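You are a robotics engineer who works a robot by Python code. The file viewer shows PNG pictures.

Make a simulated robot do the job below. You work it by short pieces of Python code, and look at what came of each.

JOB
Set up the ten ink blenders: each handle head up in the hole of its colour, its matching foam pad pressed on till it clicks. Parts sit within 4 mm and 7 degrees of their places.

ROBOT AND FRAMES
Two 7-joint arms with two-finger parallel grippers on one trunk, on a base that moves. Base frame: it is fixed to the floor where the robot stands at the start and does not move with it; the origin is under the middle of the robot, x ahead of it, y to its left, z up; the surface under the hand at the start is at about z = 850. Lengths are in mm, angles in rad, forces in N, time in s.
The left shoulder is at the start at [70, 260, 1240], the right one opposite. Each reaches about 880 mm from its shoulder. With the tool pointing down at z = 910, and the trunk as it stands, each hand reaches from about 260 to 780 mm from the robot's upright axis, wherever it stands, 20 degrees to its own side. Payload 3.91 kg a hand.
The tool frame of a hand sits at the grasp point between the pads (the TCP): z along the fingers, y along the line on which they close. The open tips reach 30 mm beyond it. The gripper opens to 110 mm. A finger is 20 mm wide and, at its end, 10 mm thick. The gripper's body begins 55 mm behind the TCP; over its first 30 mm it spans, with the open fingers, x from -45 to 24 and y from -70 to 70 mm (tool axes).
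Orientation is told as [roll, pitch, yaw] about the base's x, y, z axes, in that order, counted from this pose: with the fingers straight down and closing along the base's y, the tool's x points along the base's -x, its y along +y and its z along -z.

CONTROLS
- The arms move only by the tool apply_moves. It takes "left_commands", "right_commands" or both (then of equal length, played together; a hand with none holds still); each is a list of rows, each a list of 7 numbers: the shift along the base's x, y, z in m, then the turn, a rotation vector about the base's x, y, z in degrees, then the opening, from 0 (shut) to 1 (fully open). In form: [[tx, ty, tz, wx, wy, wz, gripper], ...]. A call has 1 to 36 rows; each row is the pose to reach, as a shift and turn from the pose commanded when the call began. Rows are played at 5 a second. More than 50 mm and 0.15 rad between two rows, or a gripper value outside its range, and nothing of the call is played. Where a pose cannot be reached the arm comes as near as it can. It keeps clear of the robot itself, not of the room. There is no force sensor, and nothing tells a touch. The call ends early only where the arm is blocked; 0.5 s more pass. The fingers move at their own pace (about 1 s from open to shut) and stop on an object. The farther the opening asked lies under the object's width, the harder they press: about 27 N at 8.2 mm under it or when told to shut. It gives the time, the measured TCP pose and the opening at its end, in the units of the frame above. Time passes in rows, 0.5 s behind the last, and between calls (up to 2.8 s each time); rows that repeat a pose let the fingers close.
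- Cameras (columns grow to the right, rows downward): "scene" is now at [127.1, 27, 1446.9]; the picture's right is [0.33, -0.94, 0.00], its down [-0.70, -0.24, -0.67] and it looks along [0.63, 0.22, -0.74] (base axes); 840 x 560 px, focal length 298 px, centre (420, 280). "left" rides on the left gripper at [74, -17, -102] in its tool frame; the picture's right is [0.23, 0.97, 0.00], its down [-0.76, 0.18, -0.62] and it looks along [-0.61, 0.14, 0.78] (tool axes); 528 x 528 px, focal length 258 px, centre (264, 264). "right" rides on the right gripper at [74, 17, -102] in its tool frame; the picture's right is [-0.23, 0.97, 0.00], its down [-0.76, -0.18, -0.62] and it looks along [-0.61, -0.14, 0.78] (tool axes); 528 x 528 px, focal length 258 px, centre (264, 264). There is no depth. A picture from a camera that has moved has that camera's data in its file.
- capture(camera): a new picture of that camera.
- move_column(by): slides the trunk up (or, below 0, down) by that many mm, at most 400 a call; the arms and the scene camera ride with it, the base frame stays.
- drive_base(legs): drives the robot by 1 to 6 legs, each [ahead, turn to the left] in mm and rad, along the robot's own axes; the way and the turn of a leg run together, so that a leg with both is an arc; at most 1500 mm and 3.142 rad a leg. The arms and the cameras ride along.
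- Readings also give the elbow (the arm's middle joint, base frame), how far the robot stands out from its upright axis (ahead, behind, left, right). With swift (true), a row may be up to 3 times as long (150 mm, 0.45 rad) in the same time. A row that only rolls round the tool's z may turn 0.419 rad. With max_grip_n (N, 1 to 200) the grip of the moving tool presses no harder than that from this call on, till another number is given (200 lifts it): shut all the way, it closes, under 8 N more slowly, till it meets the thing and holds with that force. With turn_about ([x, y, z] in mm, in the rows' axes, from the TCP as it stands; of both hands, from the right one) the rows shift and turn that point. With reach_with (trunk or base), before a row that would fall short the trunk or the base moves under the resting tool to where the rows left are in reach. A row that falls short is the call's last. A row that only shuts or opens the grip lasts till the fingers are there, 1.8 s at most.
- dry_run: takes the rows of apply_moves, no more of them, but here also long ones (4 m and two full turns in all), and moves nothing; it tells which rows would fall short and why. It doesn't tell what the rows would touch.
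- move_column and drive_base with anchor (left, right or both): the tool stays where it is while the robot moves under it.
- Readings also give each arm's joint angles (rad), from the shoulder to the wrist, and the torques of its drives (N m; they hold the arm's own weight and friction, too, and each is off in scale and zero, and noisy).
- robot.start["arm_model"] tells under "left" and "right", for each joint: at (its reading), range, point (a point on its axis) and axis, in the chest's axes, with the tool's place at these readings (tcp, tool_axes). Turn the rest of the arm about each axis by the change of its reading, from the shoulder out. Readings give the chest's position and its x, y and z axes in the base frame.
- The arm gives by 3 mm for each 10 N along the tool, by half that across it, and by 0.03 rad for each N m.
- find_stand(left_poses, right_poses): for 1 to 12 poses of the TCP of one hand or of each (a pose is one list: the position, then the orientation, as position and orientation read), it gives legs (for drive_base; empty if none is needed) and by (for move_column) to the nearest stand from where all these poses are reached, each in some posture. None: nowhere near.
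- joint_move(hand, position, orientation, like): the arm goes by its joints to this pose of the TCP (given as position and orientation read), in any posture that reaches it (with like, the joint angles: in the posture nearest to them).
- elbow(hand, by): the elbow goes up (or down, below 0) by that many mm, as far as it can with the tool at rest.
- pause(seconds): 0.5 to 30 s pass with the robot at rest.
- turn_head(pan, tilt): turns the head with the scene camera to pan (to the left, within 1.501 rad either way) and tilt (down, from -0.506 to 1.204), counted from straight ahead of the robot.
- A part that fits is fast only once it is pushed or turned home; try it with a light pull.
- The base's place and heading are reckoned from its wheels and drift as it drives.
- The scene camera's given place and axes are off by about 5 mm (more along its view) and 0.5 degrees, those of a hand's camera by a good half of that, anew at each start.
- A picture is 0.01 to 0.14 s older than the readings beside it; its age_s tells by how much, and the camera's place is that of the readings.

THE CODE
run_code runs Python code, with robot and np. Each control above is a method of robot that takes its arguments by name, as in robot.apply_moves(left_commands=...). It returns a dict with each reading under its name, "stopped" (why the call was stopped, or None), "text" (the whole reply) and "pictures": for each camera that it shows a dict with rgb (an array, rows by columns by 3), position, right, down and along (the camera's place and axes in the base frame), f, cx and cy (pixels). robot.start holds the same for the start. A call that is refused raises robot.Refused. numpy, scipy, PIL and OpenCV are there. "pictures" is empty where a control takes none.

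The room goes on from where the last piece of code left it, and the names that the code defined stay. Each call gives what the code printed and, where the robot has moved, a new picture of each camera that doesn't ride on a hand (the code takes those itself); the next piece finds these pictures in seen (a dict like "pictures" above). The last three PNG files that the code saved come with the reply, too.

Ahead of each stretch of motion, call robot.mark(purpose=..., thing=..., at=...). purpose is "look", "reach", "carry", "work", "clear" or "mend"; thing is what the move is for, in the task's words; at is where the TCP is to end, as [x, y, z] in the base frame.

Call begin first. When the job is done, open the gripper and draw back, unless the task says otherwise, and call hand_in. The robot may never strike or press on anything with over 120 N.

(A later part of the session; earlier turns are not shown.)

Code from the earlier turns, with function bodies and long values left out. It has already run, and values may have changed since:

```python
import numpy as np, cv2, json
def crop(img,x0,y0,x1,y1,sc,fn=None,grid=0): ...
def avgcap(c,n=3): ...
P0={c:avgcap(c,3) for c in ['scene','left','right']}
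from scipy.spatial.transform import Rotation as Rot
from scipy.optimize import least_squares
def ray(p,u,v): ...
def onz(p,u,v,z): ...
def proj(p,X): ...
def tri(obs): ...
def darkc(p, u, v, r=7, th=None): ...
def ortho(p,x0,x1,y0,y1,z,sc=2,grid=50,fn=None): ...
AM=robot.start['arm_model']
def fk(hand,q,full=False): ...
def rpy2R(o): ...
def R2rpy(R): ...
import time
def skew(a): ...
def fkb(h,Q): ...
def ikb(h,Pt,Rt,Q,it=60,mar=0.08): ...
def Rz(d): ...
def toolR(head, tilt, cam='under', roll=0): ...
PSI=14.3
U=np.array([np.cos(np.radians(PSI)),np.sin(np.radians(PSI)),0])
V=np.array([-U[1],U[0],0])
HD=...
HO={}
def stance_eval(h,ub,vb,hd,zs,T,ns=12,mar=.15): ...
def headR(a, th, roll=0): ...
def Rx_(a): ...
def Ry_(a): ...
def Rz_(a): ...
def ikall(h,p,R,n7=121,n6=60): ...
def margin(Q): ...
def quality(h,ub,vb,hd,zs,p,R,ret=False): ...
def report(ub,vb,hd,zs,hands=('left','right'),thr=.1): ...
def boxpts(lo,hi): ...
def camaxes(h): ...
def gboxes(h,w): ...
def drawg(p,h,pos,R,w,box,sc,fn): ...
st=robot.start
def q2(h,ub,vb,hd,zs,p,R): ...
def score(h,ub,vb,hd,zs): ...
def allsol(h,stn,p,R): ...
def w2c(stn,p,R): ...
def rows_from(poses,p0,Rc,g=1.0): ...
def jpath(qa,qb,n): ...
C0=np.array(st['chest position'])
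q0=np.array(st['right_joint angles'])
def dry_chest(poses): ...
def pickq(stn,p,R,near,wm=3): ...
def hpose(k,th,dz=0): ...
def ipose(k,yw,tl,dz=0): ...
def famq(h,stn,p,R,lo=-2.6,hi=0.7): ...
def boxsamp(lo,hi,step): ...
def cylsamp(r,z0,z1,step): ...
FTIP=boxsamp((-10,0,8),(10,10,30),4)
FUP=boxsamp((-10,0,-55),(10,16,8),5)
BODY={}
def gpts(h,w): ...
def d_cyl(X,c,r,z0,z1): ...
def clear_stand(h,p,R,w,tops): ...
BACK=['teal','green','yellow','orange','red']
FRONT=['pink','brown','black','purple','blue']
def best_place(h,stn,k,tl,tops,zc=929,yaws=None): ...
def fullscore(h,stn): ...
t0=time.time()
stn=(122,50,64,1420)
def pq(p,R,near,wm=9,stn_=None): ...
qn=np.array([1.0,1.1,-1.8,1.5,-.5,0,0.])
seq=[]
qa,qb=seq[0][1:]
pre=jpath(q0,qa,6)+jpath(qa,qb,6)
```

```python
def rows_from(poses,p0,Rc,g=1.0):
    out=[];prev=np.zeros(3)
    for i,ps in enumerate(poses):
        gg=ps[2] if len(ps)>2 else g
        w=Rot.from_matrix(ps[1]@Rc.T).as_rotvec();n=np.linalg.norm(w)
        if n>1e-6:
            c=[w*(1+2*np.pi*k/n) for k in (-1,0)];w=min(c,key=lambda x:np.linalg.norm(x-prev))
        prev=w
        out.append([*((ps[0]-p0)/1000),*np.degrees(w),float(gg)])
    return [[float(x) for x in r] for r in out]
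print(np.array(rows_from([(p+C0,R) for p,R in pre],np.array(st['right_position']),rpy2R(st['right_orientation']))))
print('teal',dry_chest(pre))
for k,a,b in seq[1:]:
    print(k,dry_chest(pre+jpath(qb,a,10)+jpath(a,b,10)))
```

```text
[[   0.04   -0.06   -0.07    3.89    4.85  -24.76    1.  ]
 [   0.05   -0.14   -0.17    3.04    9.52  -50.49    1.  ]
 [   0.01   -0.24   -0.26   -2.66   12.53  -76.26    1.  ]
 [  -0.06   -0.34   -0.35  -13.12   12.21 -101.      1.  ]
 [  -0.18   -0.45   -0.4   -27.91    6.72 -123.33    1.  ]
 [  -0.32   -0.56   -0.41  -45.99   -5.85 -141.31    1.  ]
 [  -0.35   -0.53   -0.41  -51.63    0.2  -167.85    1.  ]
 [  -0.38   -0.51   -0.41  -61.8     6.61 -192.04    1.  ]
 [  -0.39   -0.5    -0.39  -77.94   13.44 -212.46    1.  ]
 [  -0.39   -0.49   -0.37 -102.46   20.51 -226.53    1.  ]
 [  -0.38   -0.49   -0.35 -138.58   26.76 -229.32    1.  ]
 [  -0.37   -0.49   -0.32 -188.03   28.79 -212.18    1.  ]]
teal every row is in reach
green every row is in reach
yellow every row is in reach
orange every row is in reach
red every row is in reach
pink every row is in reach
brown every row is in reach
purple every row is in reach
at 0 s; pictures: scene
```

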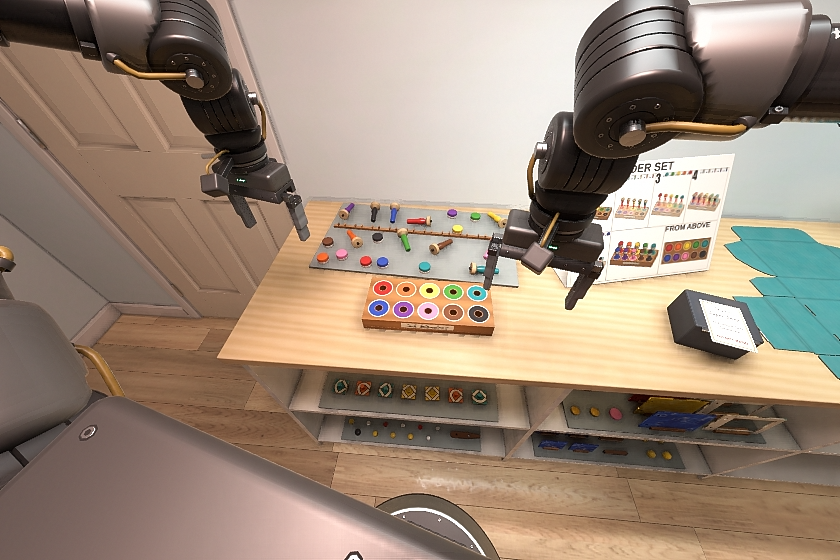

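```python
def cpose(k,yw,tl,dz=0):
    R=toolR(PSI+yw,tl);return np.array([*HO[k],942+dz])-23*R[:,2],R
for k in ['pink','brown','black','purple','blue','yellow']:
    for tl,yw in [(15,180),(28,180),(28,200),(28,155),(35,180)]:
        p,R=cpose(k,yw,tl,30);q=pq(p,R,qn)
        if q is None: print(k,tl,yw,'none');continue
        t=dry_chest(pre+jpath(qb,q,5)+[w2c(stn,p-[0,0,30],R)])
        print(k,tl,yw,q,margin(q[None]),t[:150])
B=U*stn[0]+V*stn[1];print(B,np.degrees(np.arctan2(B[1]-3.3,B[0]-2)),np.hypot(B[1]-3.3,B[0]-2))
```

```text
pink 15 180 [-0.48  1.5  -0.41  2.37 -0.87 -0.38 -0.1 ] [0.14] every row is in reach
pink 28 180 [-0.73  1.3   0.1   2.2  -1.16 -0.05  0.05] [0.31] every row is in reach
pink 28 200 [ 0.38  1.44 -1.14  2.21 -1.09 -0.05  0.2 ] [0.3] every row is in reach
pink 28 155 [ 1.35  1.69 -2.39  2.23 -0.52 -0.06 -0.2 ] [0.17] every row is in reach
pink 35 180 [-0.6   1.46 -0.22  2.11 -0.94  0.14  0.1 ] [0.4] every row is in reach
brown 15 180 [-0.63  1.73 -0.72  2.36 -0.31 -0.38  0.15] [0.16] every row is in reach
brown 28 180 [-0.88  1.8  -0.52  2.21 -0.25  0.    0.15] [0.27] every row is in reach
brown 28 200 [-0.99  1.52  0.07  2.22 -0.96 -0.08  0.35] [0.16] every row is in reach
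brown 28 155 [ 0.64  1.74 -1.95  2.2  -0.27  0.01 -0.05] [0.31] every row is in reach
brown 35 180 [-0.29  1.66 -0.9   2.11 -0.55  0.18  0.2 ] [0.4] every row is in reach
black 15 180 none
black 28 180 [ 0.76  1.75 -2.03  2.16 -0.53  0.03  0.35] [0.35] every row is in reach
black 28 200 [-0.49  1.71 -0.84  2.21 -0.53 -0.07  0.5 ] [0.31] every row is in reach
black 28 155 [ 0.79  1.82 -2.22  2.14 -0.21  0.1   0.1 ] [0.34] every row is in reach
black 35 180 [ 0.35  1.7  -1.67  2.08 -0.49  0.21  0.35] [0.44] every row is in reach
purple 15 180 none
purple 28 180 [ 0.1   1.38 -0.76  2.18 -1.06 -0.03 -0.1 ] [0.33] every row is in reach
purple 28 200 [ 1.56  1.22 -2.47  2.17 -0.78  0.02  0.05] [0.09] every row is in reach
purple 28 155 [-0.71  1.4  -0.06  2.23 -0.8  -0.1  -0.35] [0.28] every row is in reach
purple 35 180 [ 1.01  1.42 -1.84  2.09 -0.82  0.17 -0.05] [0.42] every row is in reach
blue 15 180 none
blue 28 180 [ 1.41  1.25 -2.23  2.13 -0.74  0.03 -0.25] [0.33] every row is in reach
blue 28 200 [ 1.08  1.19 -1.71  2.08 -1.11  0.05  0.  ] [0.35] every row is in reach
blue 28 155 [ 0.55  1.42 -1.3   2.2  -0.73 -0.11 -0.5 ] [0.32] every row is in reach
blue 35 180 [ 1.06  1.3  -1.78  2.03 -0.87  0.19 -0.15] [0.48] every row is in reach
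yellow 15 180 [-0.86  1.81 -0.27  2.21 -0.46 -0.17  0.  ] [0.29] every row is in reach
yellow 28 180 [-0.83  1.69 -0.16  2.04 -0.65  0.18  0.1 ] [0.32] every row is in reach
yellow 28 200 [ 1.39  1.47 -2.19  2.03 -1.    0.12  0.35] [0.37] every row is in reach
yellow 28 155 [-0.05  1.7  -1.07  2.07 -0.37  0.15 -0.2 ] [0.44] every row is in reach
yellow 35 180 [ 0.79  1.55 -1.64  1.92 -0.88  0.32  0.2 ] [0.59] every row is in reach
[105.87  78.58   0.  ] 35.934496204798364 128.28387010536193
at 0 s; pictures: scene
```

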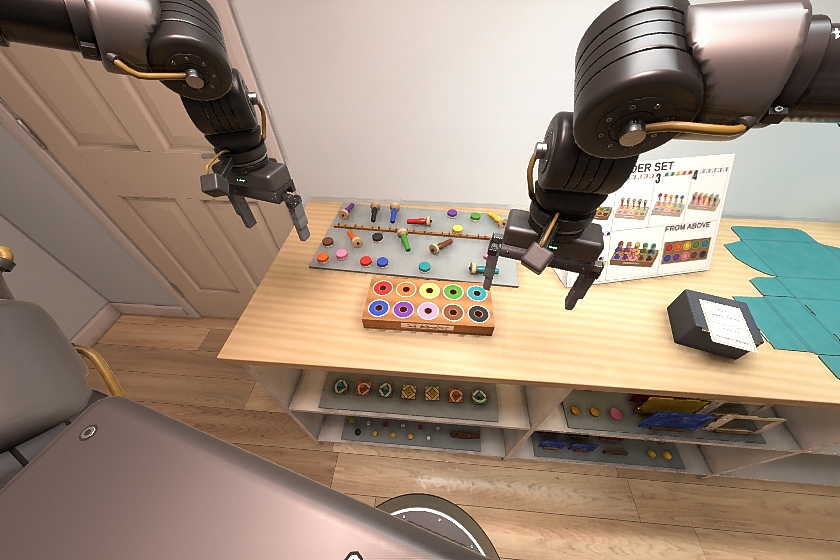

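```python
LOG=[]   # (tag, camera, picture, readings)
def keep(tag,r,cams=('right',),n=2):
    out={}
    for c in cams:
        p=avgcap(c,n);p['tag']=tag;p['cam']=c;p['r']={k:v for k,v in r.items() if k not in('pictures','text','arm_model')};LOG.append(p);out[c]=p
    return out
for c in P0: P0[c].update(tag='start',cam=c,r={k:v for k,v in st.items() if k not in('pictures','text','arm_model')});LOG.append(P0[c])
robot.mark(purpose='reach',thing='teal handle',at=[715,80,890])
r=robot.move_column(by=180);print(r['text']);last=r
P1=keep('up',r,('scene','left','right'))
crop(P1['scene']['rgb'],290,200,700,400,3.5,'a.png')
crop(P1['left']['rgb'],0,100,360,330,3.5,'b.png')
crop(P1['right']['rgb'],150,100,528,340,3.5,'c.png')
```

```text
time_s: 2.8
left_position: [465.1, 431.0, 1304.3]
left_orientation: [0.0, 0.002, 0.003]
left_grip_width: 109.8
left_joint angles: [-0.581, 2.344, 0.51, 1.918, -1.129, 0.508, 2.452]
left_joint torques: [14.23, 10.97, 5.37, -4.43, -0.31, 0.15, -0.14]
left_elbow: [242.1, 519.8, 1633.7]
right_position: [456.8, -29.2, 1305.3]
right_orientation: [0.0, -0.001, -0.001]
right_grip_width: 110.3
right_joint angles: [2.049, 0.098, -1.696, 1.798, -1.384, 0.447, -3.0]
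right_joint torques: [21.44, 1.26, 5.22, -3.86, 0.0, 0.06, -0.04]
right_elbow: [407.9, -265.7, 1591.0]
trunk travel left (down, up): [-930.0, 10.0]
robot x, y, heading: [2.0, 3.3, -0.003]
stands out: [519.0, 284.0, 605.0, 331.0]
chest position: [-0.6, 2.0, 1420.1]
chest axes: [[1.0, 0.0, -0.0005], [0.0, 1.0, -0.0003], [0.0005, 0.0003, 1.0]]
head pan, tilt: [0.335, 0.834]
at 3 s; pictures: scene, a.png, b.png, c.png
```

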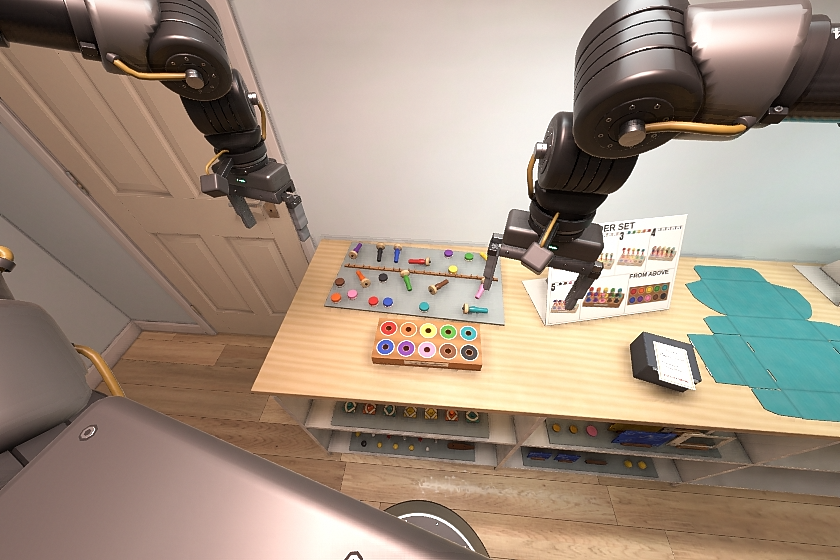

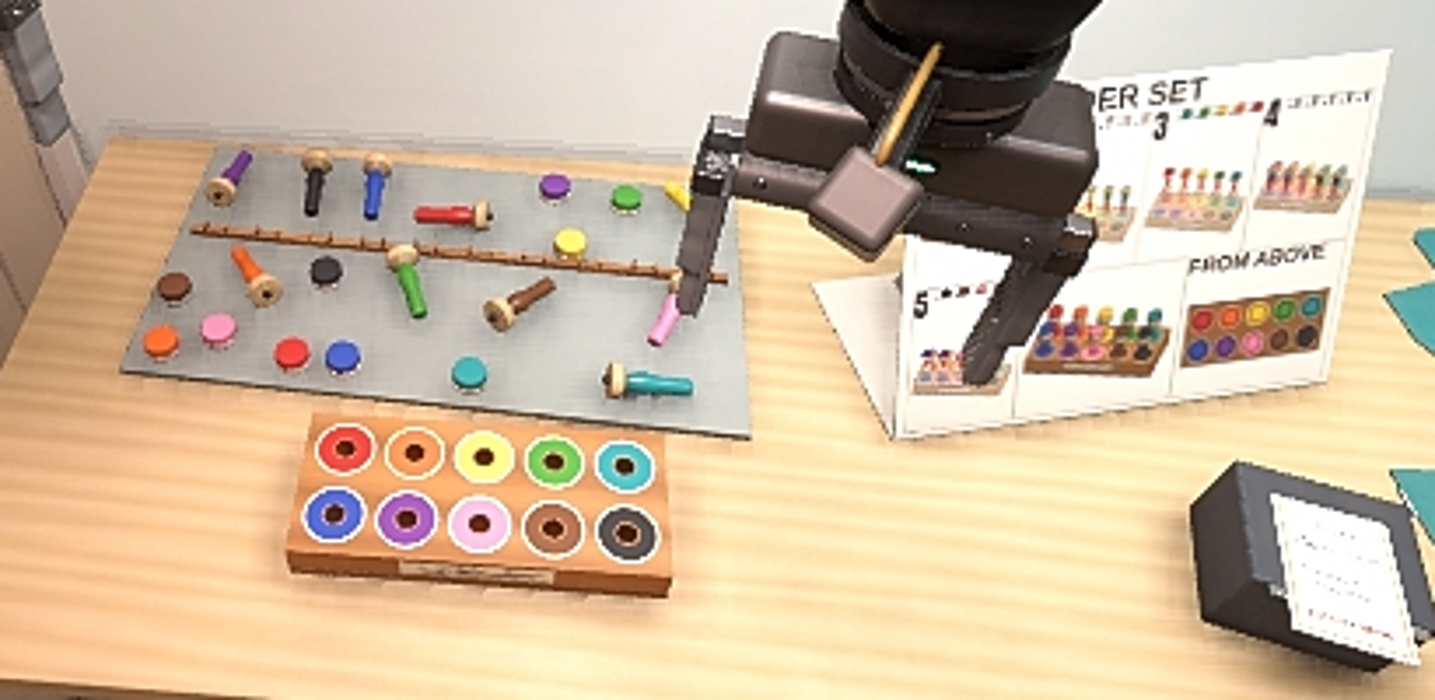

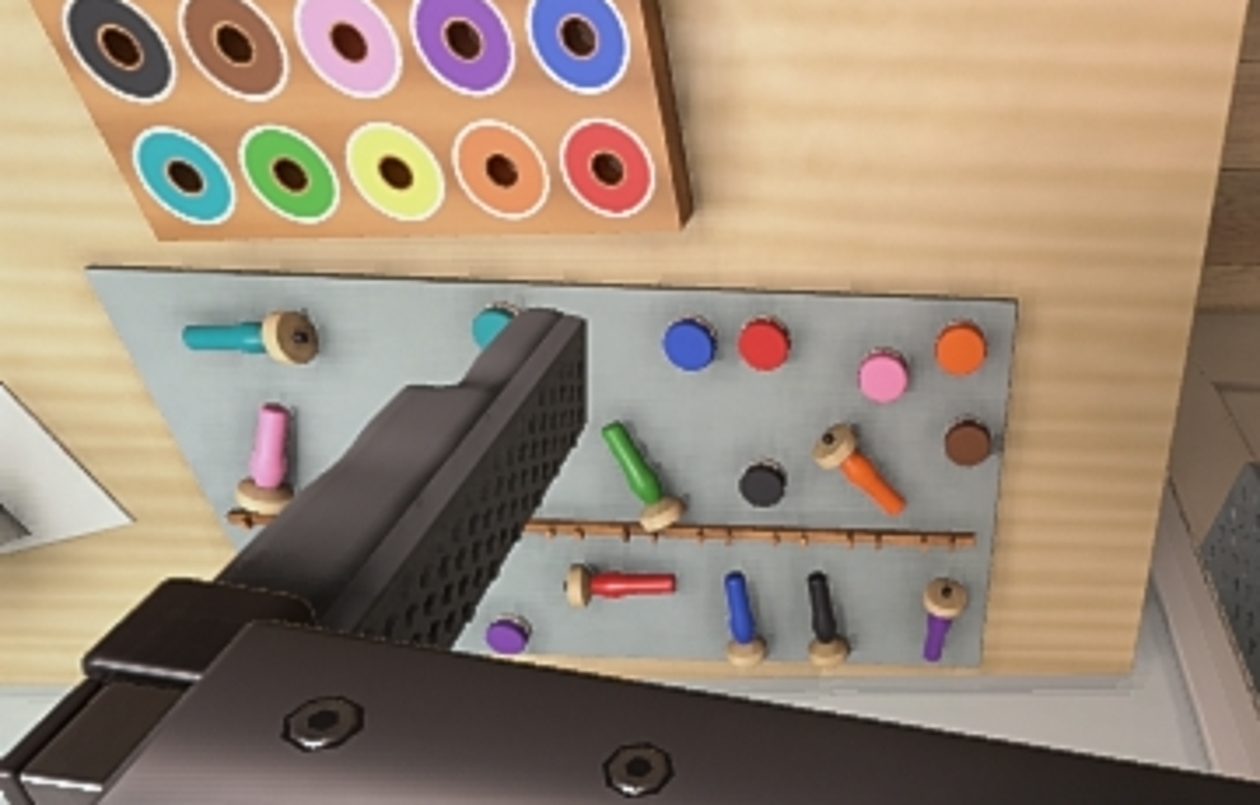

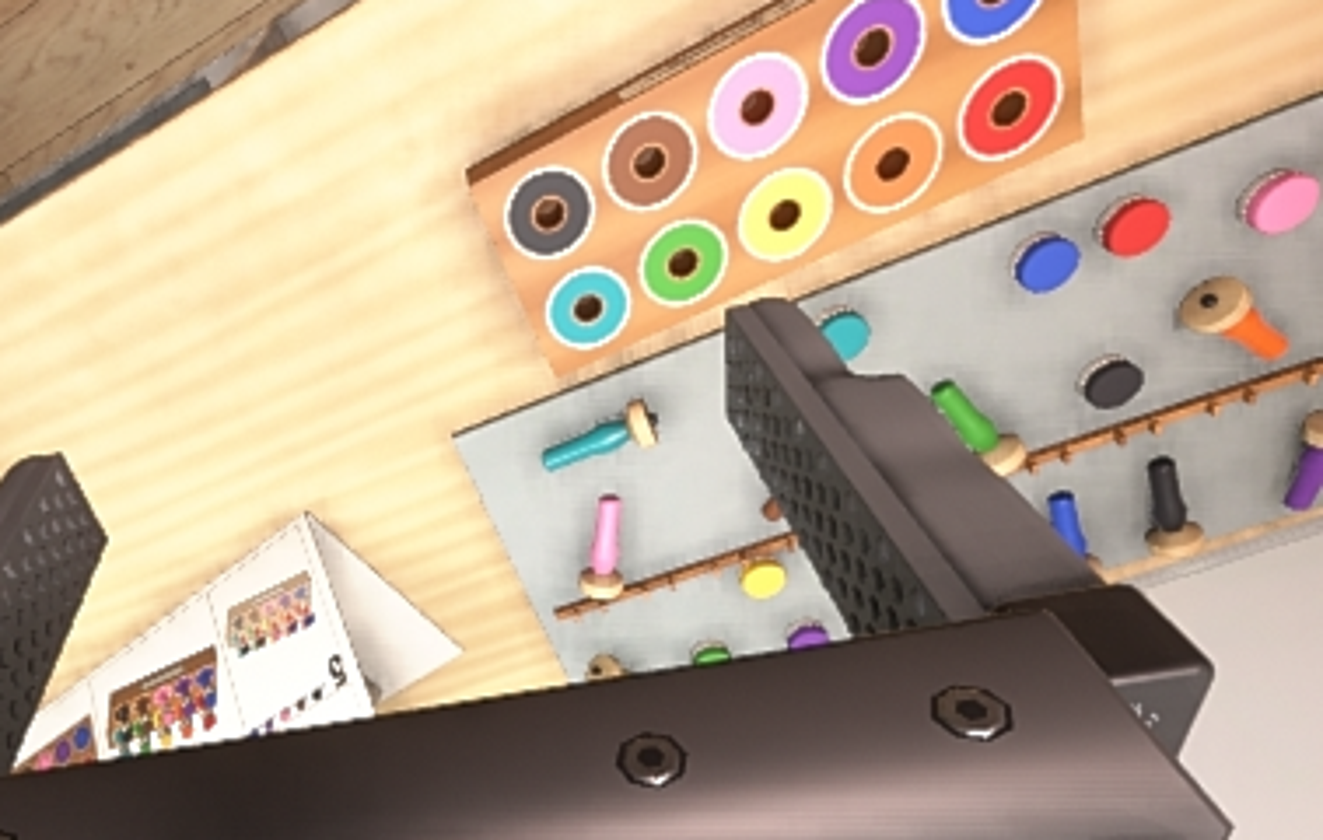

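```python
from scipy.ndimage import map_coordinates
NAMES=['red','orange','yellow','green','teal','blue','purple','pink','brown','black']
def samp(img,uv,order=1):
    f=img.astype(np.float32)
    return np.stack([map_coordinates(f[...,c],[uv[...,1]-.5,uv[...,0]-.5],order=order,mode='nearest') for c in range(3)],-1)
def camR(p):
    M=np.stack([p['right'],p['down'],p['along']],1).astype(float);u,_,vt=np.linalg.svd(M);return u@vt
def withpose(p,pos,R):
    q=dict(p);q.update(position=pos,right=R[:,0],down=R[:,1],along=R[:,2]);return q
def corr(p,d):
    R=camR(p);return withpose(p,np.array(p['position'])+R@d[:3],R@Rot.from_rotvec(d[3:6]).as_matrix())
def holes(sp):
    # sp: cx,cy,z,yaw,pitch along,pitch across,ring radius
    Rm=Rz(np.degrees(sp[3]));return {k:np.array(sp[:3])+Rm@np.array([(.5-i//5)*sp[5],(2-i%5)*sp[4],0]) for i,k in enumerate(NAMES)}
def ringpts(p,sp,rng_=3.5,keys=NAMES):
    out=[];H=holes(sp);a=np.linspace(0,2*np.pi,48,endpoint=False);rr=np.linspace(-rng_-2,rng_+2,45)
    D=np.stack([np.cos(a),np.sin(a),0*a],1);h,w=p['rgb'].shape[:2]
    for k in keys:
        X=H[k]+D[:,None]*(sp[6]+rr)[None,:,None]
        if ((X-p['position'])@p['along']).min()<20: continue
        uv=proj(p,X);c=samp(p['rgb'],uv,3);g=c.min(2)
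        for i in range(48):
            if uv[i].min()<2 or uv[i,:,0].max()>w-2 or uv[i,:,1].max()>h-2: continue
            j=g[i].argmax()
            if abs(rr[j])>rng_:continue
            lo=max(g[i,:j].min(),g[i,j:].min())
            if g[i,j]-lo<28 or g[i,j]<130 or c[i,j].max()-c[i,j].min()>75: continue
            t=(g[i,j]+lo)/2;l=j;r=j
            while l>0 and g[i,l]>t:l-=1
            while r<44 and g[i,r]>t:r+=1
            tl=(g[i,j]+g[i,max(0,j-14):j].min())/2;tr=(g[i,j]+g[i,j:j+15].min())/2;l=j;r=j
            while l>0 and g[i,l]>tl:l-=1
            while r<44 and g[i,r]>tr:r+=1
            xl=l+(tl-g[i,l])/(g[i,l+1]-g[i,l]+1e-6);xr=r-(tr-g[i,r])/(g[i,r-1]-g[i,r]+1e-6)
            x=(xl+xr)/2;r0=np.interp(x,np.arange(45),rr)
            if (xr-xl)*(rr[1]-rr[0])>5.5:continue
            out.append([NAMES.index(k),*proj(p,H[k]+D[i]*(sp[6]+r0))])
    return np.array(out).reshape(-1,3)
def ringres(p,sp,obs):
    H=np.array(list(holes(sp).values()))[obs[:,0].astype(int)]
    d=np.array(p['along'])+np.outer((obs[:,1]-p['cx'])/p['f'],p['right'])+np.outer((obs[:,2]-p['cy'])/p['f'],p['down'])
    X=p['position']+d*((sp[2]-p['position'][2])/d[:,2])[:,None]
    e=X-H;n=e/np.linalg.norm(e,axis=1)[:,None];Y=H+n*sp[6]
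    tq=np.stack([-n[:,1],n[:,0],0*n[:,0]],1);y=proj(p,Y);t=proj(p,Y+tq*.5)-y;t/=np.linalg.norm(t,axis=1)[:,None]
    o=obs[:,1:]-y;return o[:,0]*t[:,1]-o[:,1]*t[:,0]
def fitview(p,sp,its=(5,3.5,2.5),sig=(6,.012)):
    d=np.zeros(6)
    for rg in its:
        obs=ringpts(corr(p,d),sp,rg)
        if len(obs)<25: return d,obs,9
        f=lambda x:np.r_[ringres(corr(p,x),sp,obs)/.5,x[:3]/sig[0],x[3:]/sig[1]]
        d=least_squares(f,d,loss='soft_l1',x_scale=[1,1,1,.003,.003,.003]).x
    e=ringres(corr(p,d),sp,obs);k=np.abs(e)<1.0
    return d,obs[k],e[k].std()
SP=np.array([556.3,154,884.5,np.radians(14.2),58.2,62.6,24.5])
for p in LOG:
    d,obs,s=fitview(p,SP);p['obs']=obs;print(p['tag'],p['cam'],d[:3],np.degrees(d[3:]),len(obs),s)
CAMS=['scene','left','right']
def BA(views,SP):
    n=len(views)
    def un(x): return x[:7],{c:x[7+6*i:13+6*i] for i,c in enumerate(CAMS)},x[25:].reshape(n,6)
    def f(x):
        sp,cm,vd=un(x);r=[]
        for p,d in zip(views,vd):
            r+=[ringres(corr(p,cm[p['cam']]+d),sp,p['obs'])/.6,d[:3]/.6,d[3:]/.0012]
        for c in CAMS:
            s=1 if c=='scene' else .6
            r+=[cm[c][:3]/(np.array([3,3,5])*s),cm[c][3:]/(.007*s)]
        return np.concatenate(r)
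    x0=np.r_[SP,np.zeros(18+6*n)]
    s=least_squares(f,x0,x_scale='jac');cov=np.linalg.inv(s.jac.T@s.jac)
    return un(s.x),un(np.sqrt(np.diag(cov)))
(SP,CM,VD),(sS,sC,_)=BA(LOG,SP)
print(SP,np.degrees(SP[3]),sS)
for c in CAMS: print(c,CM[c][:3],np.degrees(CM[c][3:]),sC[c][:3],np.degrees(sC[c][3:]))
for p,d in zip(LOG,VD):
    p['c']=corr(p,CM[p['cam']]+d);print(d[:3],np.degrees(d[3:]),ringres(p['c'],SP,p['obs']).std())
```

```text
start scene [-5.35  8.65 -1.18] [0.92 0.41 0.55] 476 0.15063285057801545
start left [-1.39 -1.54 -6.39] [-0.09  0.47  0.2 ] 299 0.14891680137545135
start right [ 1.23 -7.83 -2.73] [-0.94 -0.49  0.56] 383 0.18180540563061248
up scene [-3.47 10.97 -3.63] [1.02 0.26 0.54] 478 0.15828895561265965
up left [-4.08 -0.19 -8.44] [-0.05  0.42  0.27] 480 0.1418934660653703
up right [ -0.94 -10.12  -6.3 ] [-1.02 -0.3   0.54] 480 0.15689256847938385
[556.88 153.9  887.06   0.25  58.06  61.94  23.97] 14.473813074601683 [1.84 1.39 2.39 0.   0.19 0.22 0.08]
scene [-1.2  -1.74  0.79] [0.24 0.1  0.37] [2.09 2.05 2.22] [0.15 0.16 0.13]
left [-0.69 -1.77 -0.73] [ 0.19 -0.08 -0.28] [1.48 1.42 2.08] [0.12 0.14 0.13]
right [0.65 1.02 0.3 ] [ 0.02 -0.12  0.12] [1.45 1.4  2.03] [0.12 0.13 0.13]
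[-0.05 -0.03  0.01] [0.   0.   0.01] 0.1264209829638363
[ 0.1  -0.11  0.02] [ 0.  0. -0.] 0.09022567031307115
[0.24 0.05 0.29] [-0.01 -0.01  0.01] 0.10664812028828037
[ 0.01 -0.04  0.  ] [ 0.01  0.   -0.  ] 0.1417599806303751
[-0.18 -0.09 -0.05] [ 0.01 -0.01 -0.02] 0.06842608875938708
[-0.17  0.06 -0.28] [ 0.01 -0.    0.  ] 0.08814049760197078
at 3 s; pictures: none, as the robot has not moved
```

```python
robot.mark(purpose='reach',thing='teal handle',at=[715,80,890])
r=robot.drive_base(legs=[[140,1.37]]);print(r['text']);last=r
```

```text
time_s: 7.1
left_position: [-238.9, 616.0, 1305.2]
left_orientation: [0.001, -0.001, 1.394]
left_grip_width: 109.8
left_joint angles: [-0.579, 2.346, 0.51, 1.916, -1.129, 0.51, 2.452]
left_joint torques: [15.14, 10.0, 5.02, -3.86, -0.28, 0.11, -0.14]
left_elbow: [-371.0, 414.1, 1637.4]
right_position: [211.0, 527.3, 1305.9]
right_orientation: [-0.001, 0.0, 1.39]
right_grip_width: 110.3
right_joint angles: [2.049, 0.099, -1.696, 1.799, -1.384, 0.445, -2.998]
right_joint torques: [20.91, 1.7, 5.82, -3.81, 0.11, -0.07, 0.02]
right_elbow: [436.7, 438.4, 1590.5]
trunk travel left (down, up): [-929.0, 11.0]
robot x, y, heading: [98.2, 83.7, 1.388]
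stands out: [519.0, 284.0, 605.0, 331.0]
chest position: [99.9, 84.1, 1419.5]
chest axes: [[0.1783, 0.984, -0.0003], [-0.984, 0.1783, -0.0007], [-0.0006, 0.0004, 1.0]]
head pan, tilt: [0.335, 0.834]
at 7 s; pictures: scene
```

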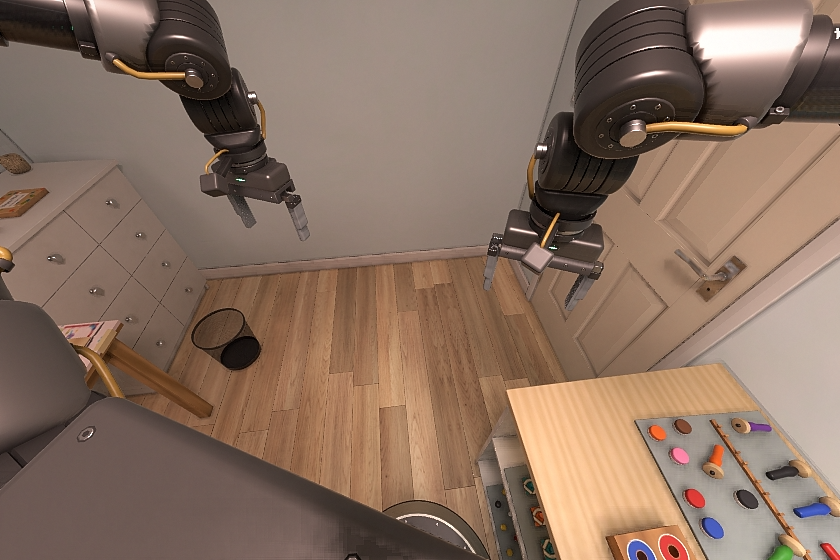

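```python
robot.mark(purpose='look',thing='stand and parts',at=[211,527,1306])
r=robot.turn_head(pan=-1.1,tilt=0.95);last=r
P2=keep('drv',r,('scene','right'))
crop(P2['right']['rgb'],0,0,528,528,2,'b.png')
for c in P2:
    p=corr(P2[c],CM[c]);d,obs,s=fitview(p,SP,(8,5,3.5,2.5),(15,.03));print(c,d[:3],np.degrees(d[3:]),len(obs),s)
ortho(corr(P2['scene'],CM['scene']),400,1000,-150,600,886,2,fn='a.png')
```

```text
scene [0. 0. 0.] [0. 0. 0.] 0 9
right [0. 0. 0.] [0. 0. 0.] 12 9
at 9 s; pictures: scene, b.png, a.png
```

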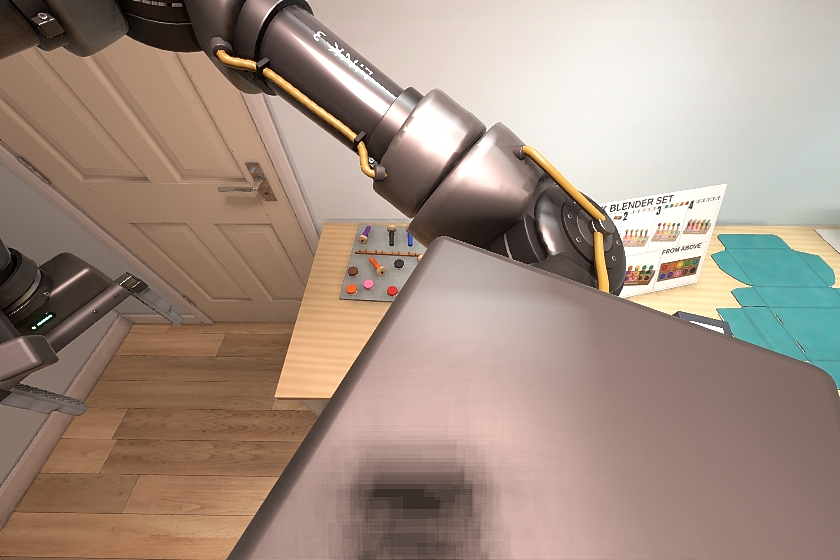

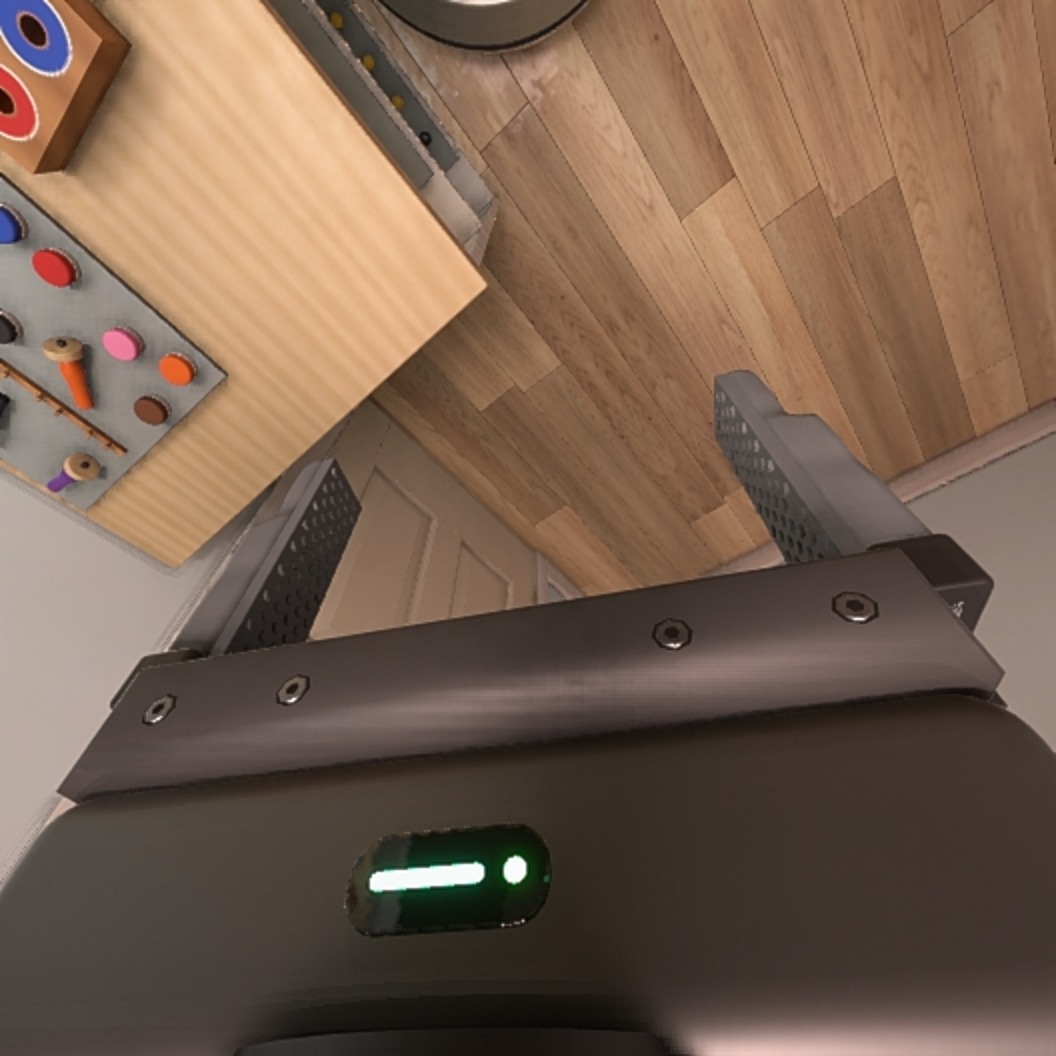

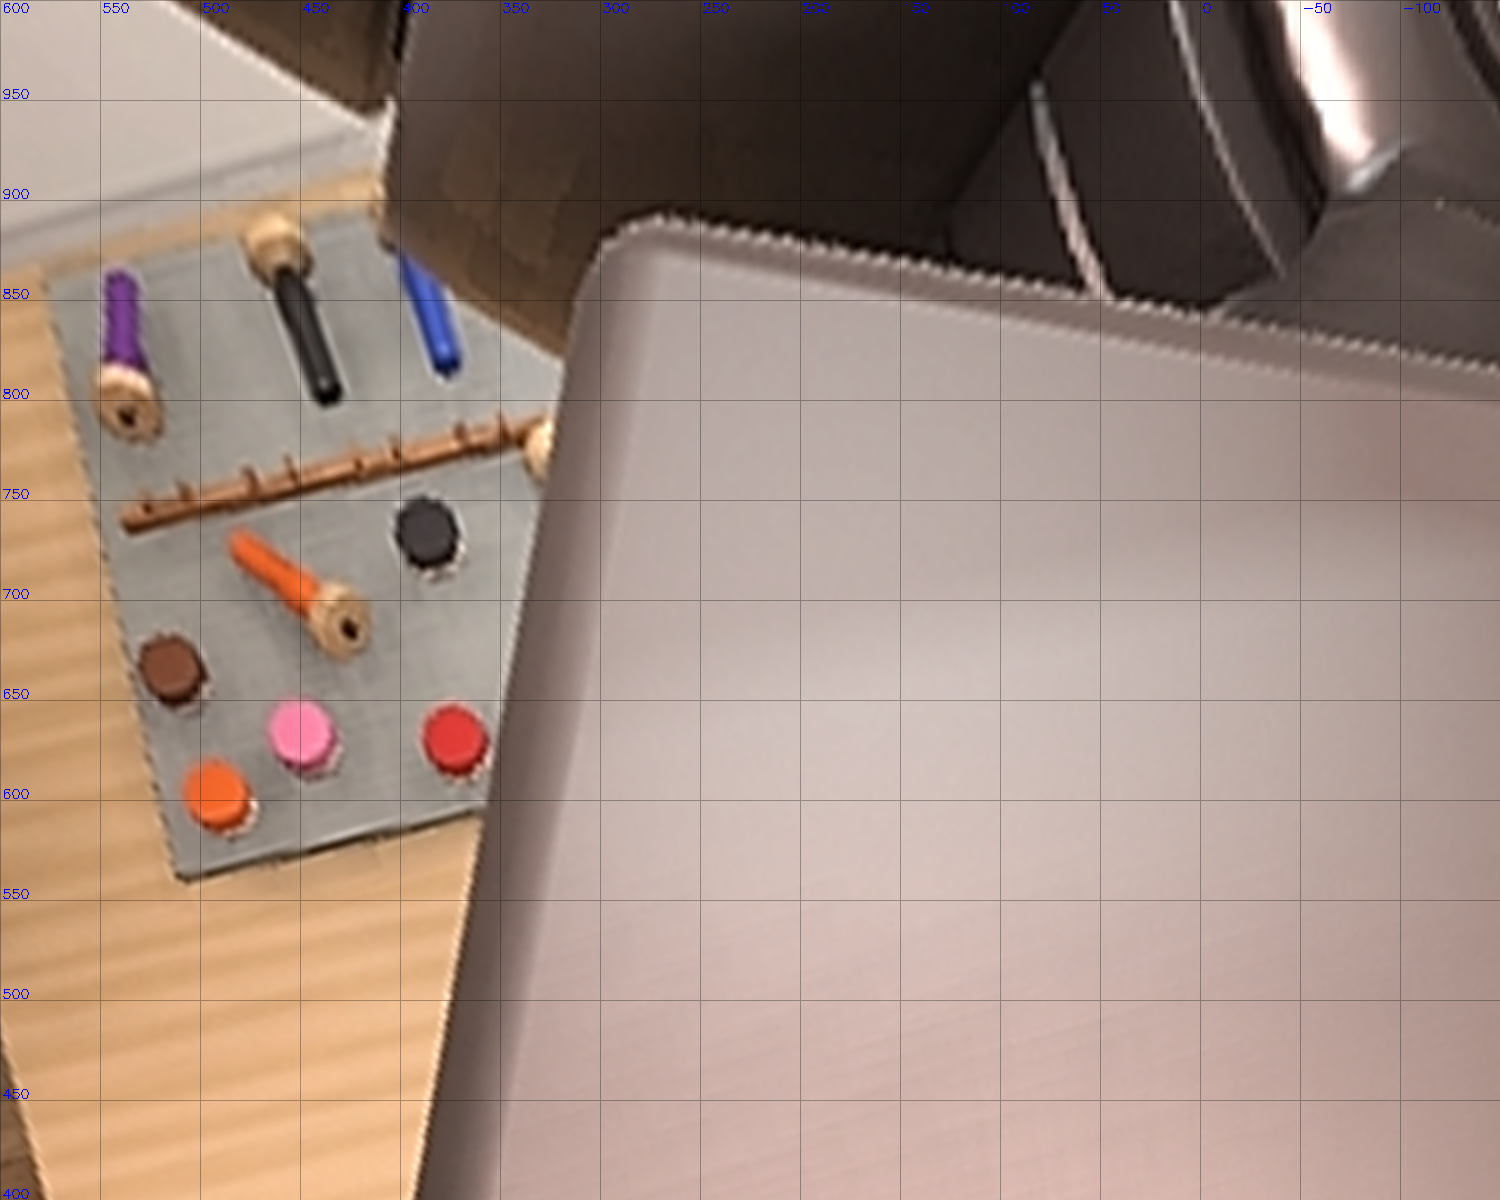

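```python
Sa,La,Ra,Sb,Lb,Rb_=[p['c'] for p in LOG[:6]]
Sc=corr(P2['scene'],CM['scene'])
def uvw(X): return np.array([X@U,X@V,X[2]]).round()
X,e=tri([(Sb,290+895/3.5,200+437/3.5),(Rb_,150+307/3.5,100+513/3.5)]);print('card front-left',uvw(X),e)
X,e=tri([(Sb,290+812/3.5,200+286/3.5),(Rb_,150+461/3.5,100+650/3.5),(Lb,133/3.5,100+520/3.5)]);print('card back-left',uvw(X),e)
X,e=tri([(Sb,290+1390/3.5,200+50/3.5),(Sa,580+930/6,140+82/6),(Sc,727,184)]);print('card top-right',uvw(X),e)
X,e=tri([(Sb,290+1326/3.5,200+381/3.5),(Sa,580+771/6,140+779/6)]);print('card front-right',uvw(X),e)
X,e=tri([(Sb,290+750/3.5,200+434/3.5),(Rb_,150+453/3.5,100+437/3.5),(Lb,87/3.5,100+269/3.5),(Ra,280+22/6,200+436/6)]);print('mat FR',X,e)
X,e=tri([(Sb,290+122/3.5,200+370/3.5),(Lb,1018/3.5,100+301/3.5),(La,130+1355/8,210+143/8),(Sa,290+117/6,180+520/6)]);print('mat FL',X,e)
for u,v in [(1133,672),(900,676),(30,686)]: print('table back',uvw(onz(Lb,u/3.5,100+v/3.5,850)))
ortho(Lb,560,1040,-100,600,869,2,fn='a.png');ortho(Rb_,560,1040,-100,600,869,2,fn='b.png')
crop(P2['scene']['rgb'],590,170,740,310,7,'c.png')
def chest(r=None):
    r=r or last;return np.array(r['chest position']),camR({'right':np.array(r['chest axes'][0]),'down':np.array(r['chest axes'][1]),'along':np.array(r['chest axes'][2])})
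def fkw(Q,r=None):
    c,Rc=chest(r);p,R,pts,_=fkb('right',np.atleast_2d(Q));return p@Rc.T+c,Rc@R,pts@Rc.T+c
def ikw(p,R,r=None):
    c,Rc=chest(r);Q=ikall('right',Rc.T@(p-c),Rc.T@R);return Q,(margin(Q) if len(Q) else np.zeros(0))
def pq(p,R,near,wm=9):
    Q,m=ikw(p,R)
    if not len(Q): return None
    c=np.linalg.norm(Q-near,axis=1)+wm*np.maximum(0,.4-m)+5*(Q[:,2]>.8)
    return Q[c.argmin()]
cpR,cRR=camaxes('right')
def vcam(p,R): return withpose(P0['right'],p+R@cpR,R@cRR)
qc=np.array(last['right_joint angles'])
p,R=hpose('teal',35);qa=pq(p-45*R[:,2],R,qc);print(qa,margin(qa[None]))
for t in np.linspace(0,1,11):
    pp,RR,pts=fkw(qc+(qa-qc)*t);cv=vcam(pp[0],RR[0])
    print(round(t,1),pp[0].round(),RR[0][:,2],proj(cv,[[*HO['blue'],886],[*HO['teal'],886],[*HD['teal'][:2],870]]).round().ravel())
```

```text
card front-left [ 670. -340.  866.] [array([-0.4,  0. ]), array([-0.4,  0.2])]
card back-left [ 861. -304.  847.] [array([ 0.1, -0. ]), array([ 0., -0.]), array([ 0., -0.])]
card top-right [ 969. -761. 1084.] [array([-0.8, -1.5]), array([-4.4,  1.9]), array([4.8, 0.3])]
card front-right [ 772. -755.  853.] [array([0.1, 0. ]), array([-0.1, -0. ])]
mat FR [703.42 -48.05 853.58] [array([0.1, 0.7]), array([0.2, 0.4]), array([-0.2,  0.1]), array([0.4, 0.2])]
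mat FL [590.76 518.28 851.73] [array([-0.3,  0. ]), array([-0.4,  0.5]), array([-0.3, -0.2]), array([-0.1,  0.2])]
table back [1029.  471.  850.]
table back [1031.  271.  850.]
table back [1034. -491.  850.]
[ 1.02  1.28 -2.05  1.73 -1.22 -0.26 -1.7 ] [0.25]
0.0 [ 212.  526. 1305.] [ 0.  0. -1.] [  10.   10. -247. -176. -226.  -74.]
0.1 [ 256.  544. 1266.] [-0.05 -0.03 -1.  ] [  14.   75. -205.  -16. -172.   67.]
0.2 [ 305.  552. 1219.] [-0.08 -0.05 -1.  ] [  33.  129. -143.  104. -104.  170.]
0.3 [ 357.  546. 1168.] [-0.09 -0.08 -0.99] [ 61. 170. -77. 187. -34. 240.]
0.4 [ 411.  526. 1114.] [-0.09 -0.12 -0.99] [ 90. 195. -13. 243.  32. 285.]
0.5 [ 466.  491. 1061.] [-0.08 -0.17 -0.98] [117. 205.  43. 276.  92. 311.]
0.6 [ 520.  441. 1012.] [-0.05 -0.22 -0.97] [133. 197.  92. 293. 146. 321.]
0.7 [572. 376. 971.] [-0.02 -0.29 -0.96] [128. 165. 131. 296. 193. 319.]
0.8 [621. 299. 941.] [ 0.02 -0.37 -0.93] [ 59.  80. 157. 286. 233. 302.]
0.9 [665. 211. 925.] [ 0.07 -0.46 -0.88] [-417. -298.  161.  263.  261.  267.]
1.0 [705. 116. 926.] [ 0.12 -0.56 -0.82] [1336.  890.  119.  220.  264.  198.]
at 9 s; pictures: a.png, b.png, c.png
```

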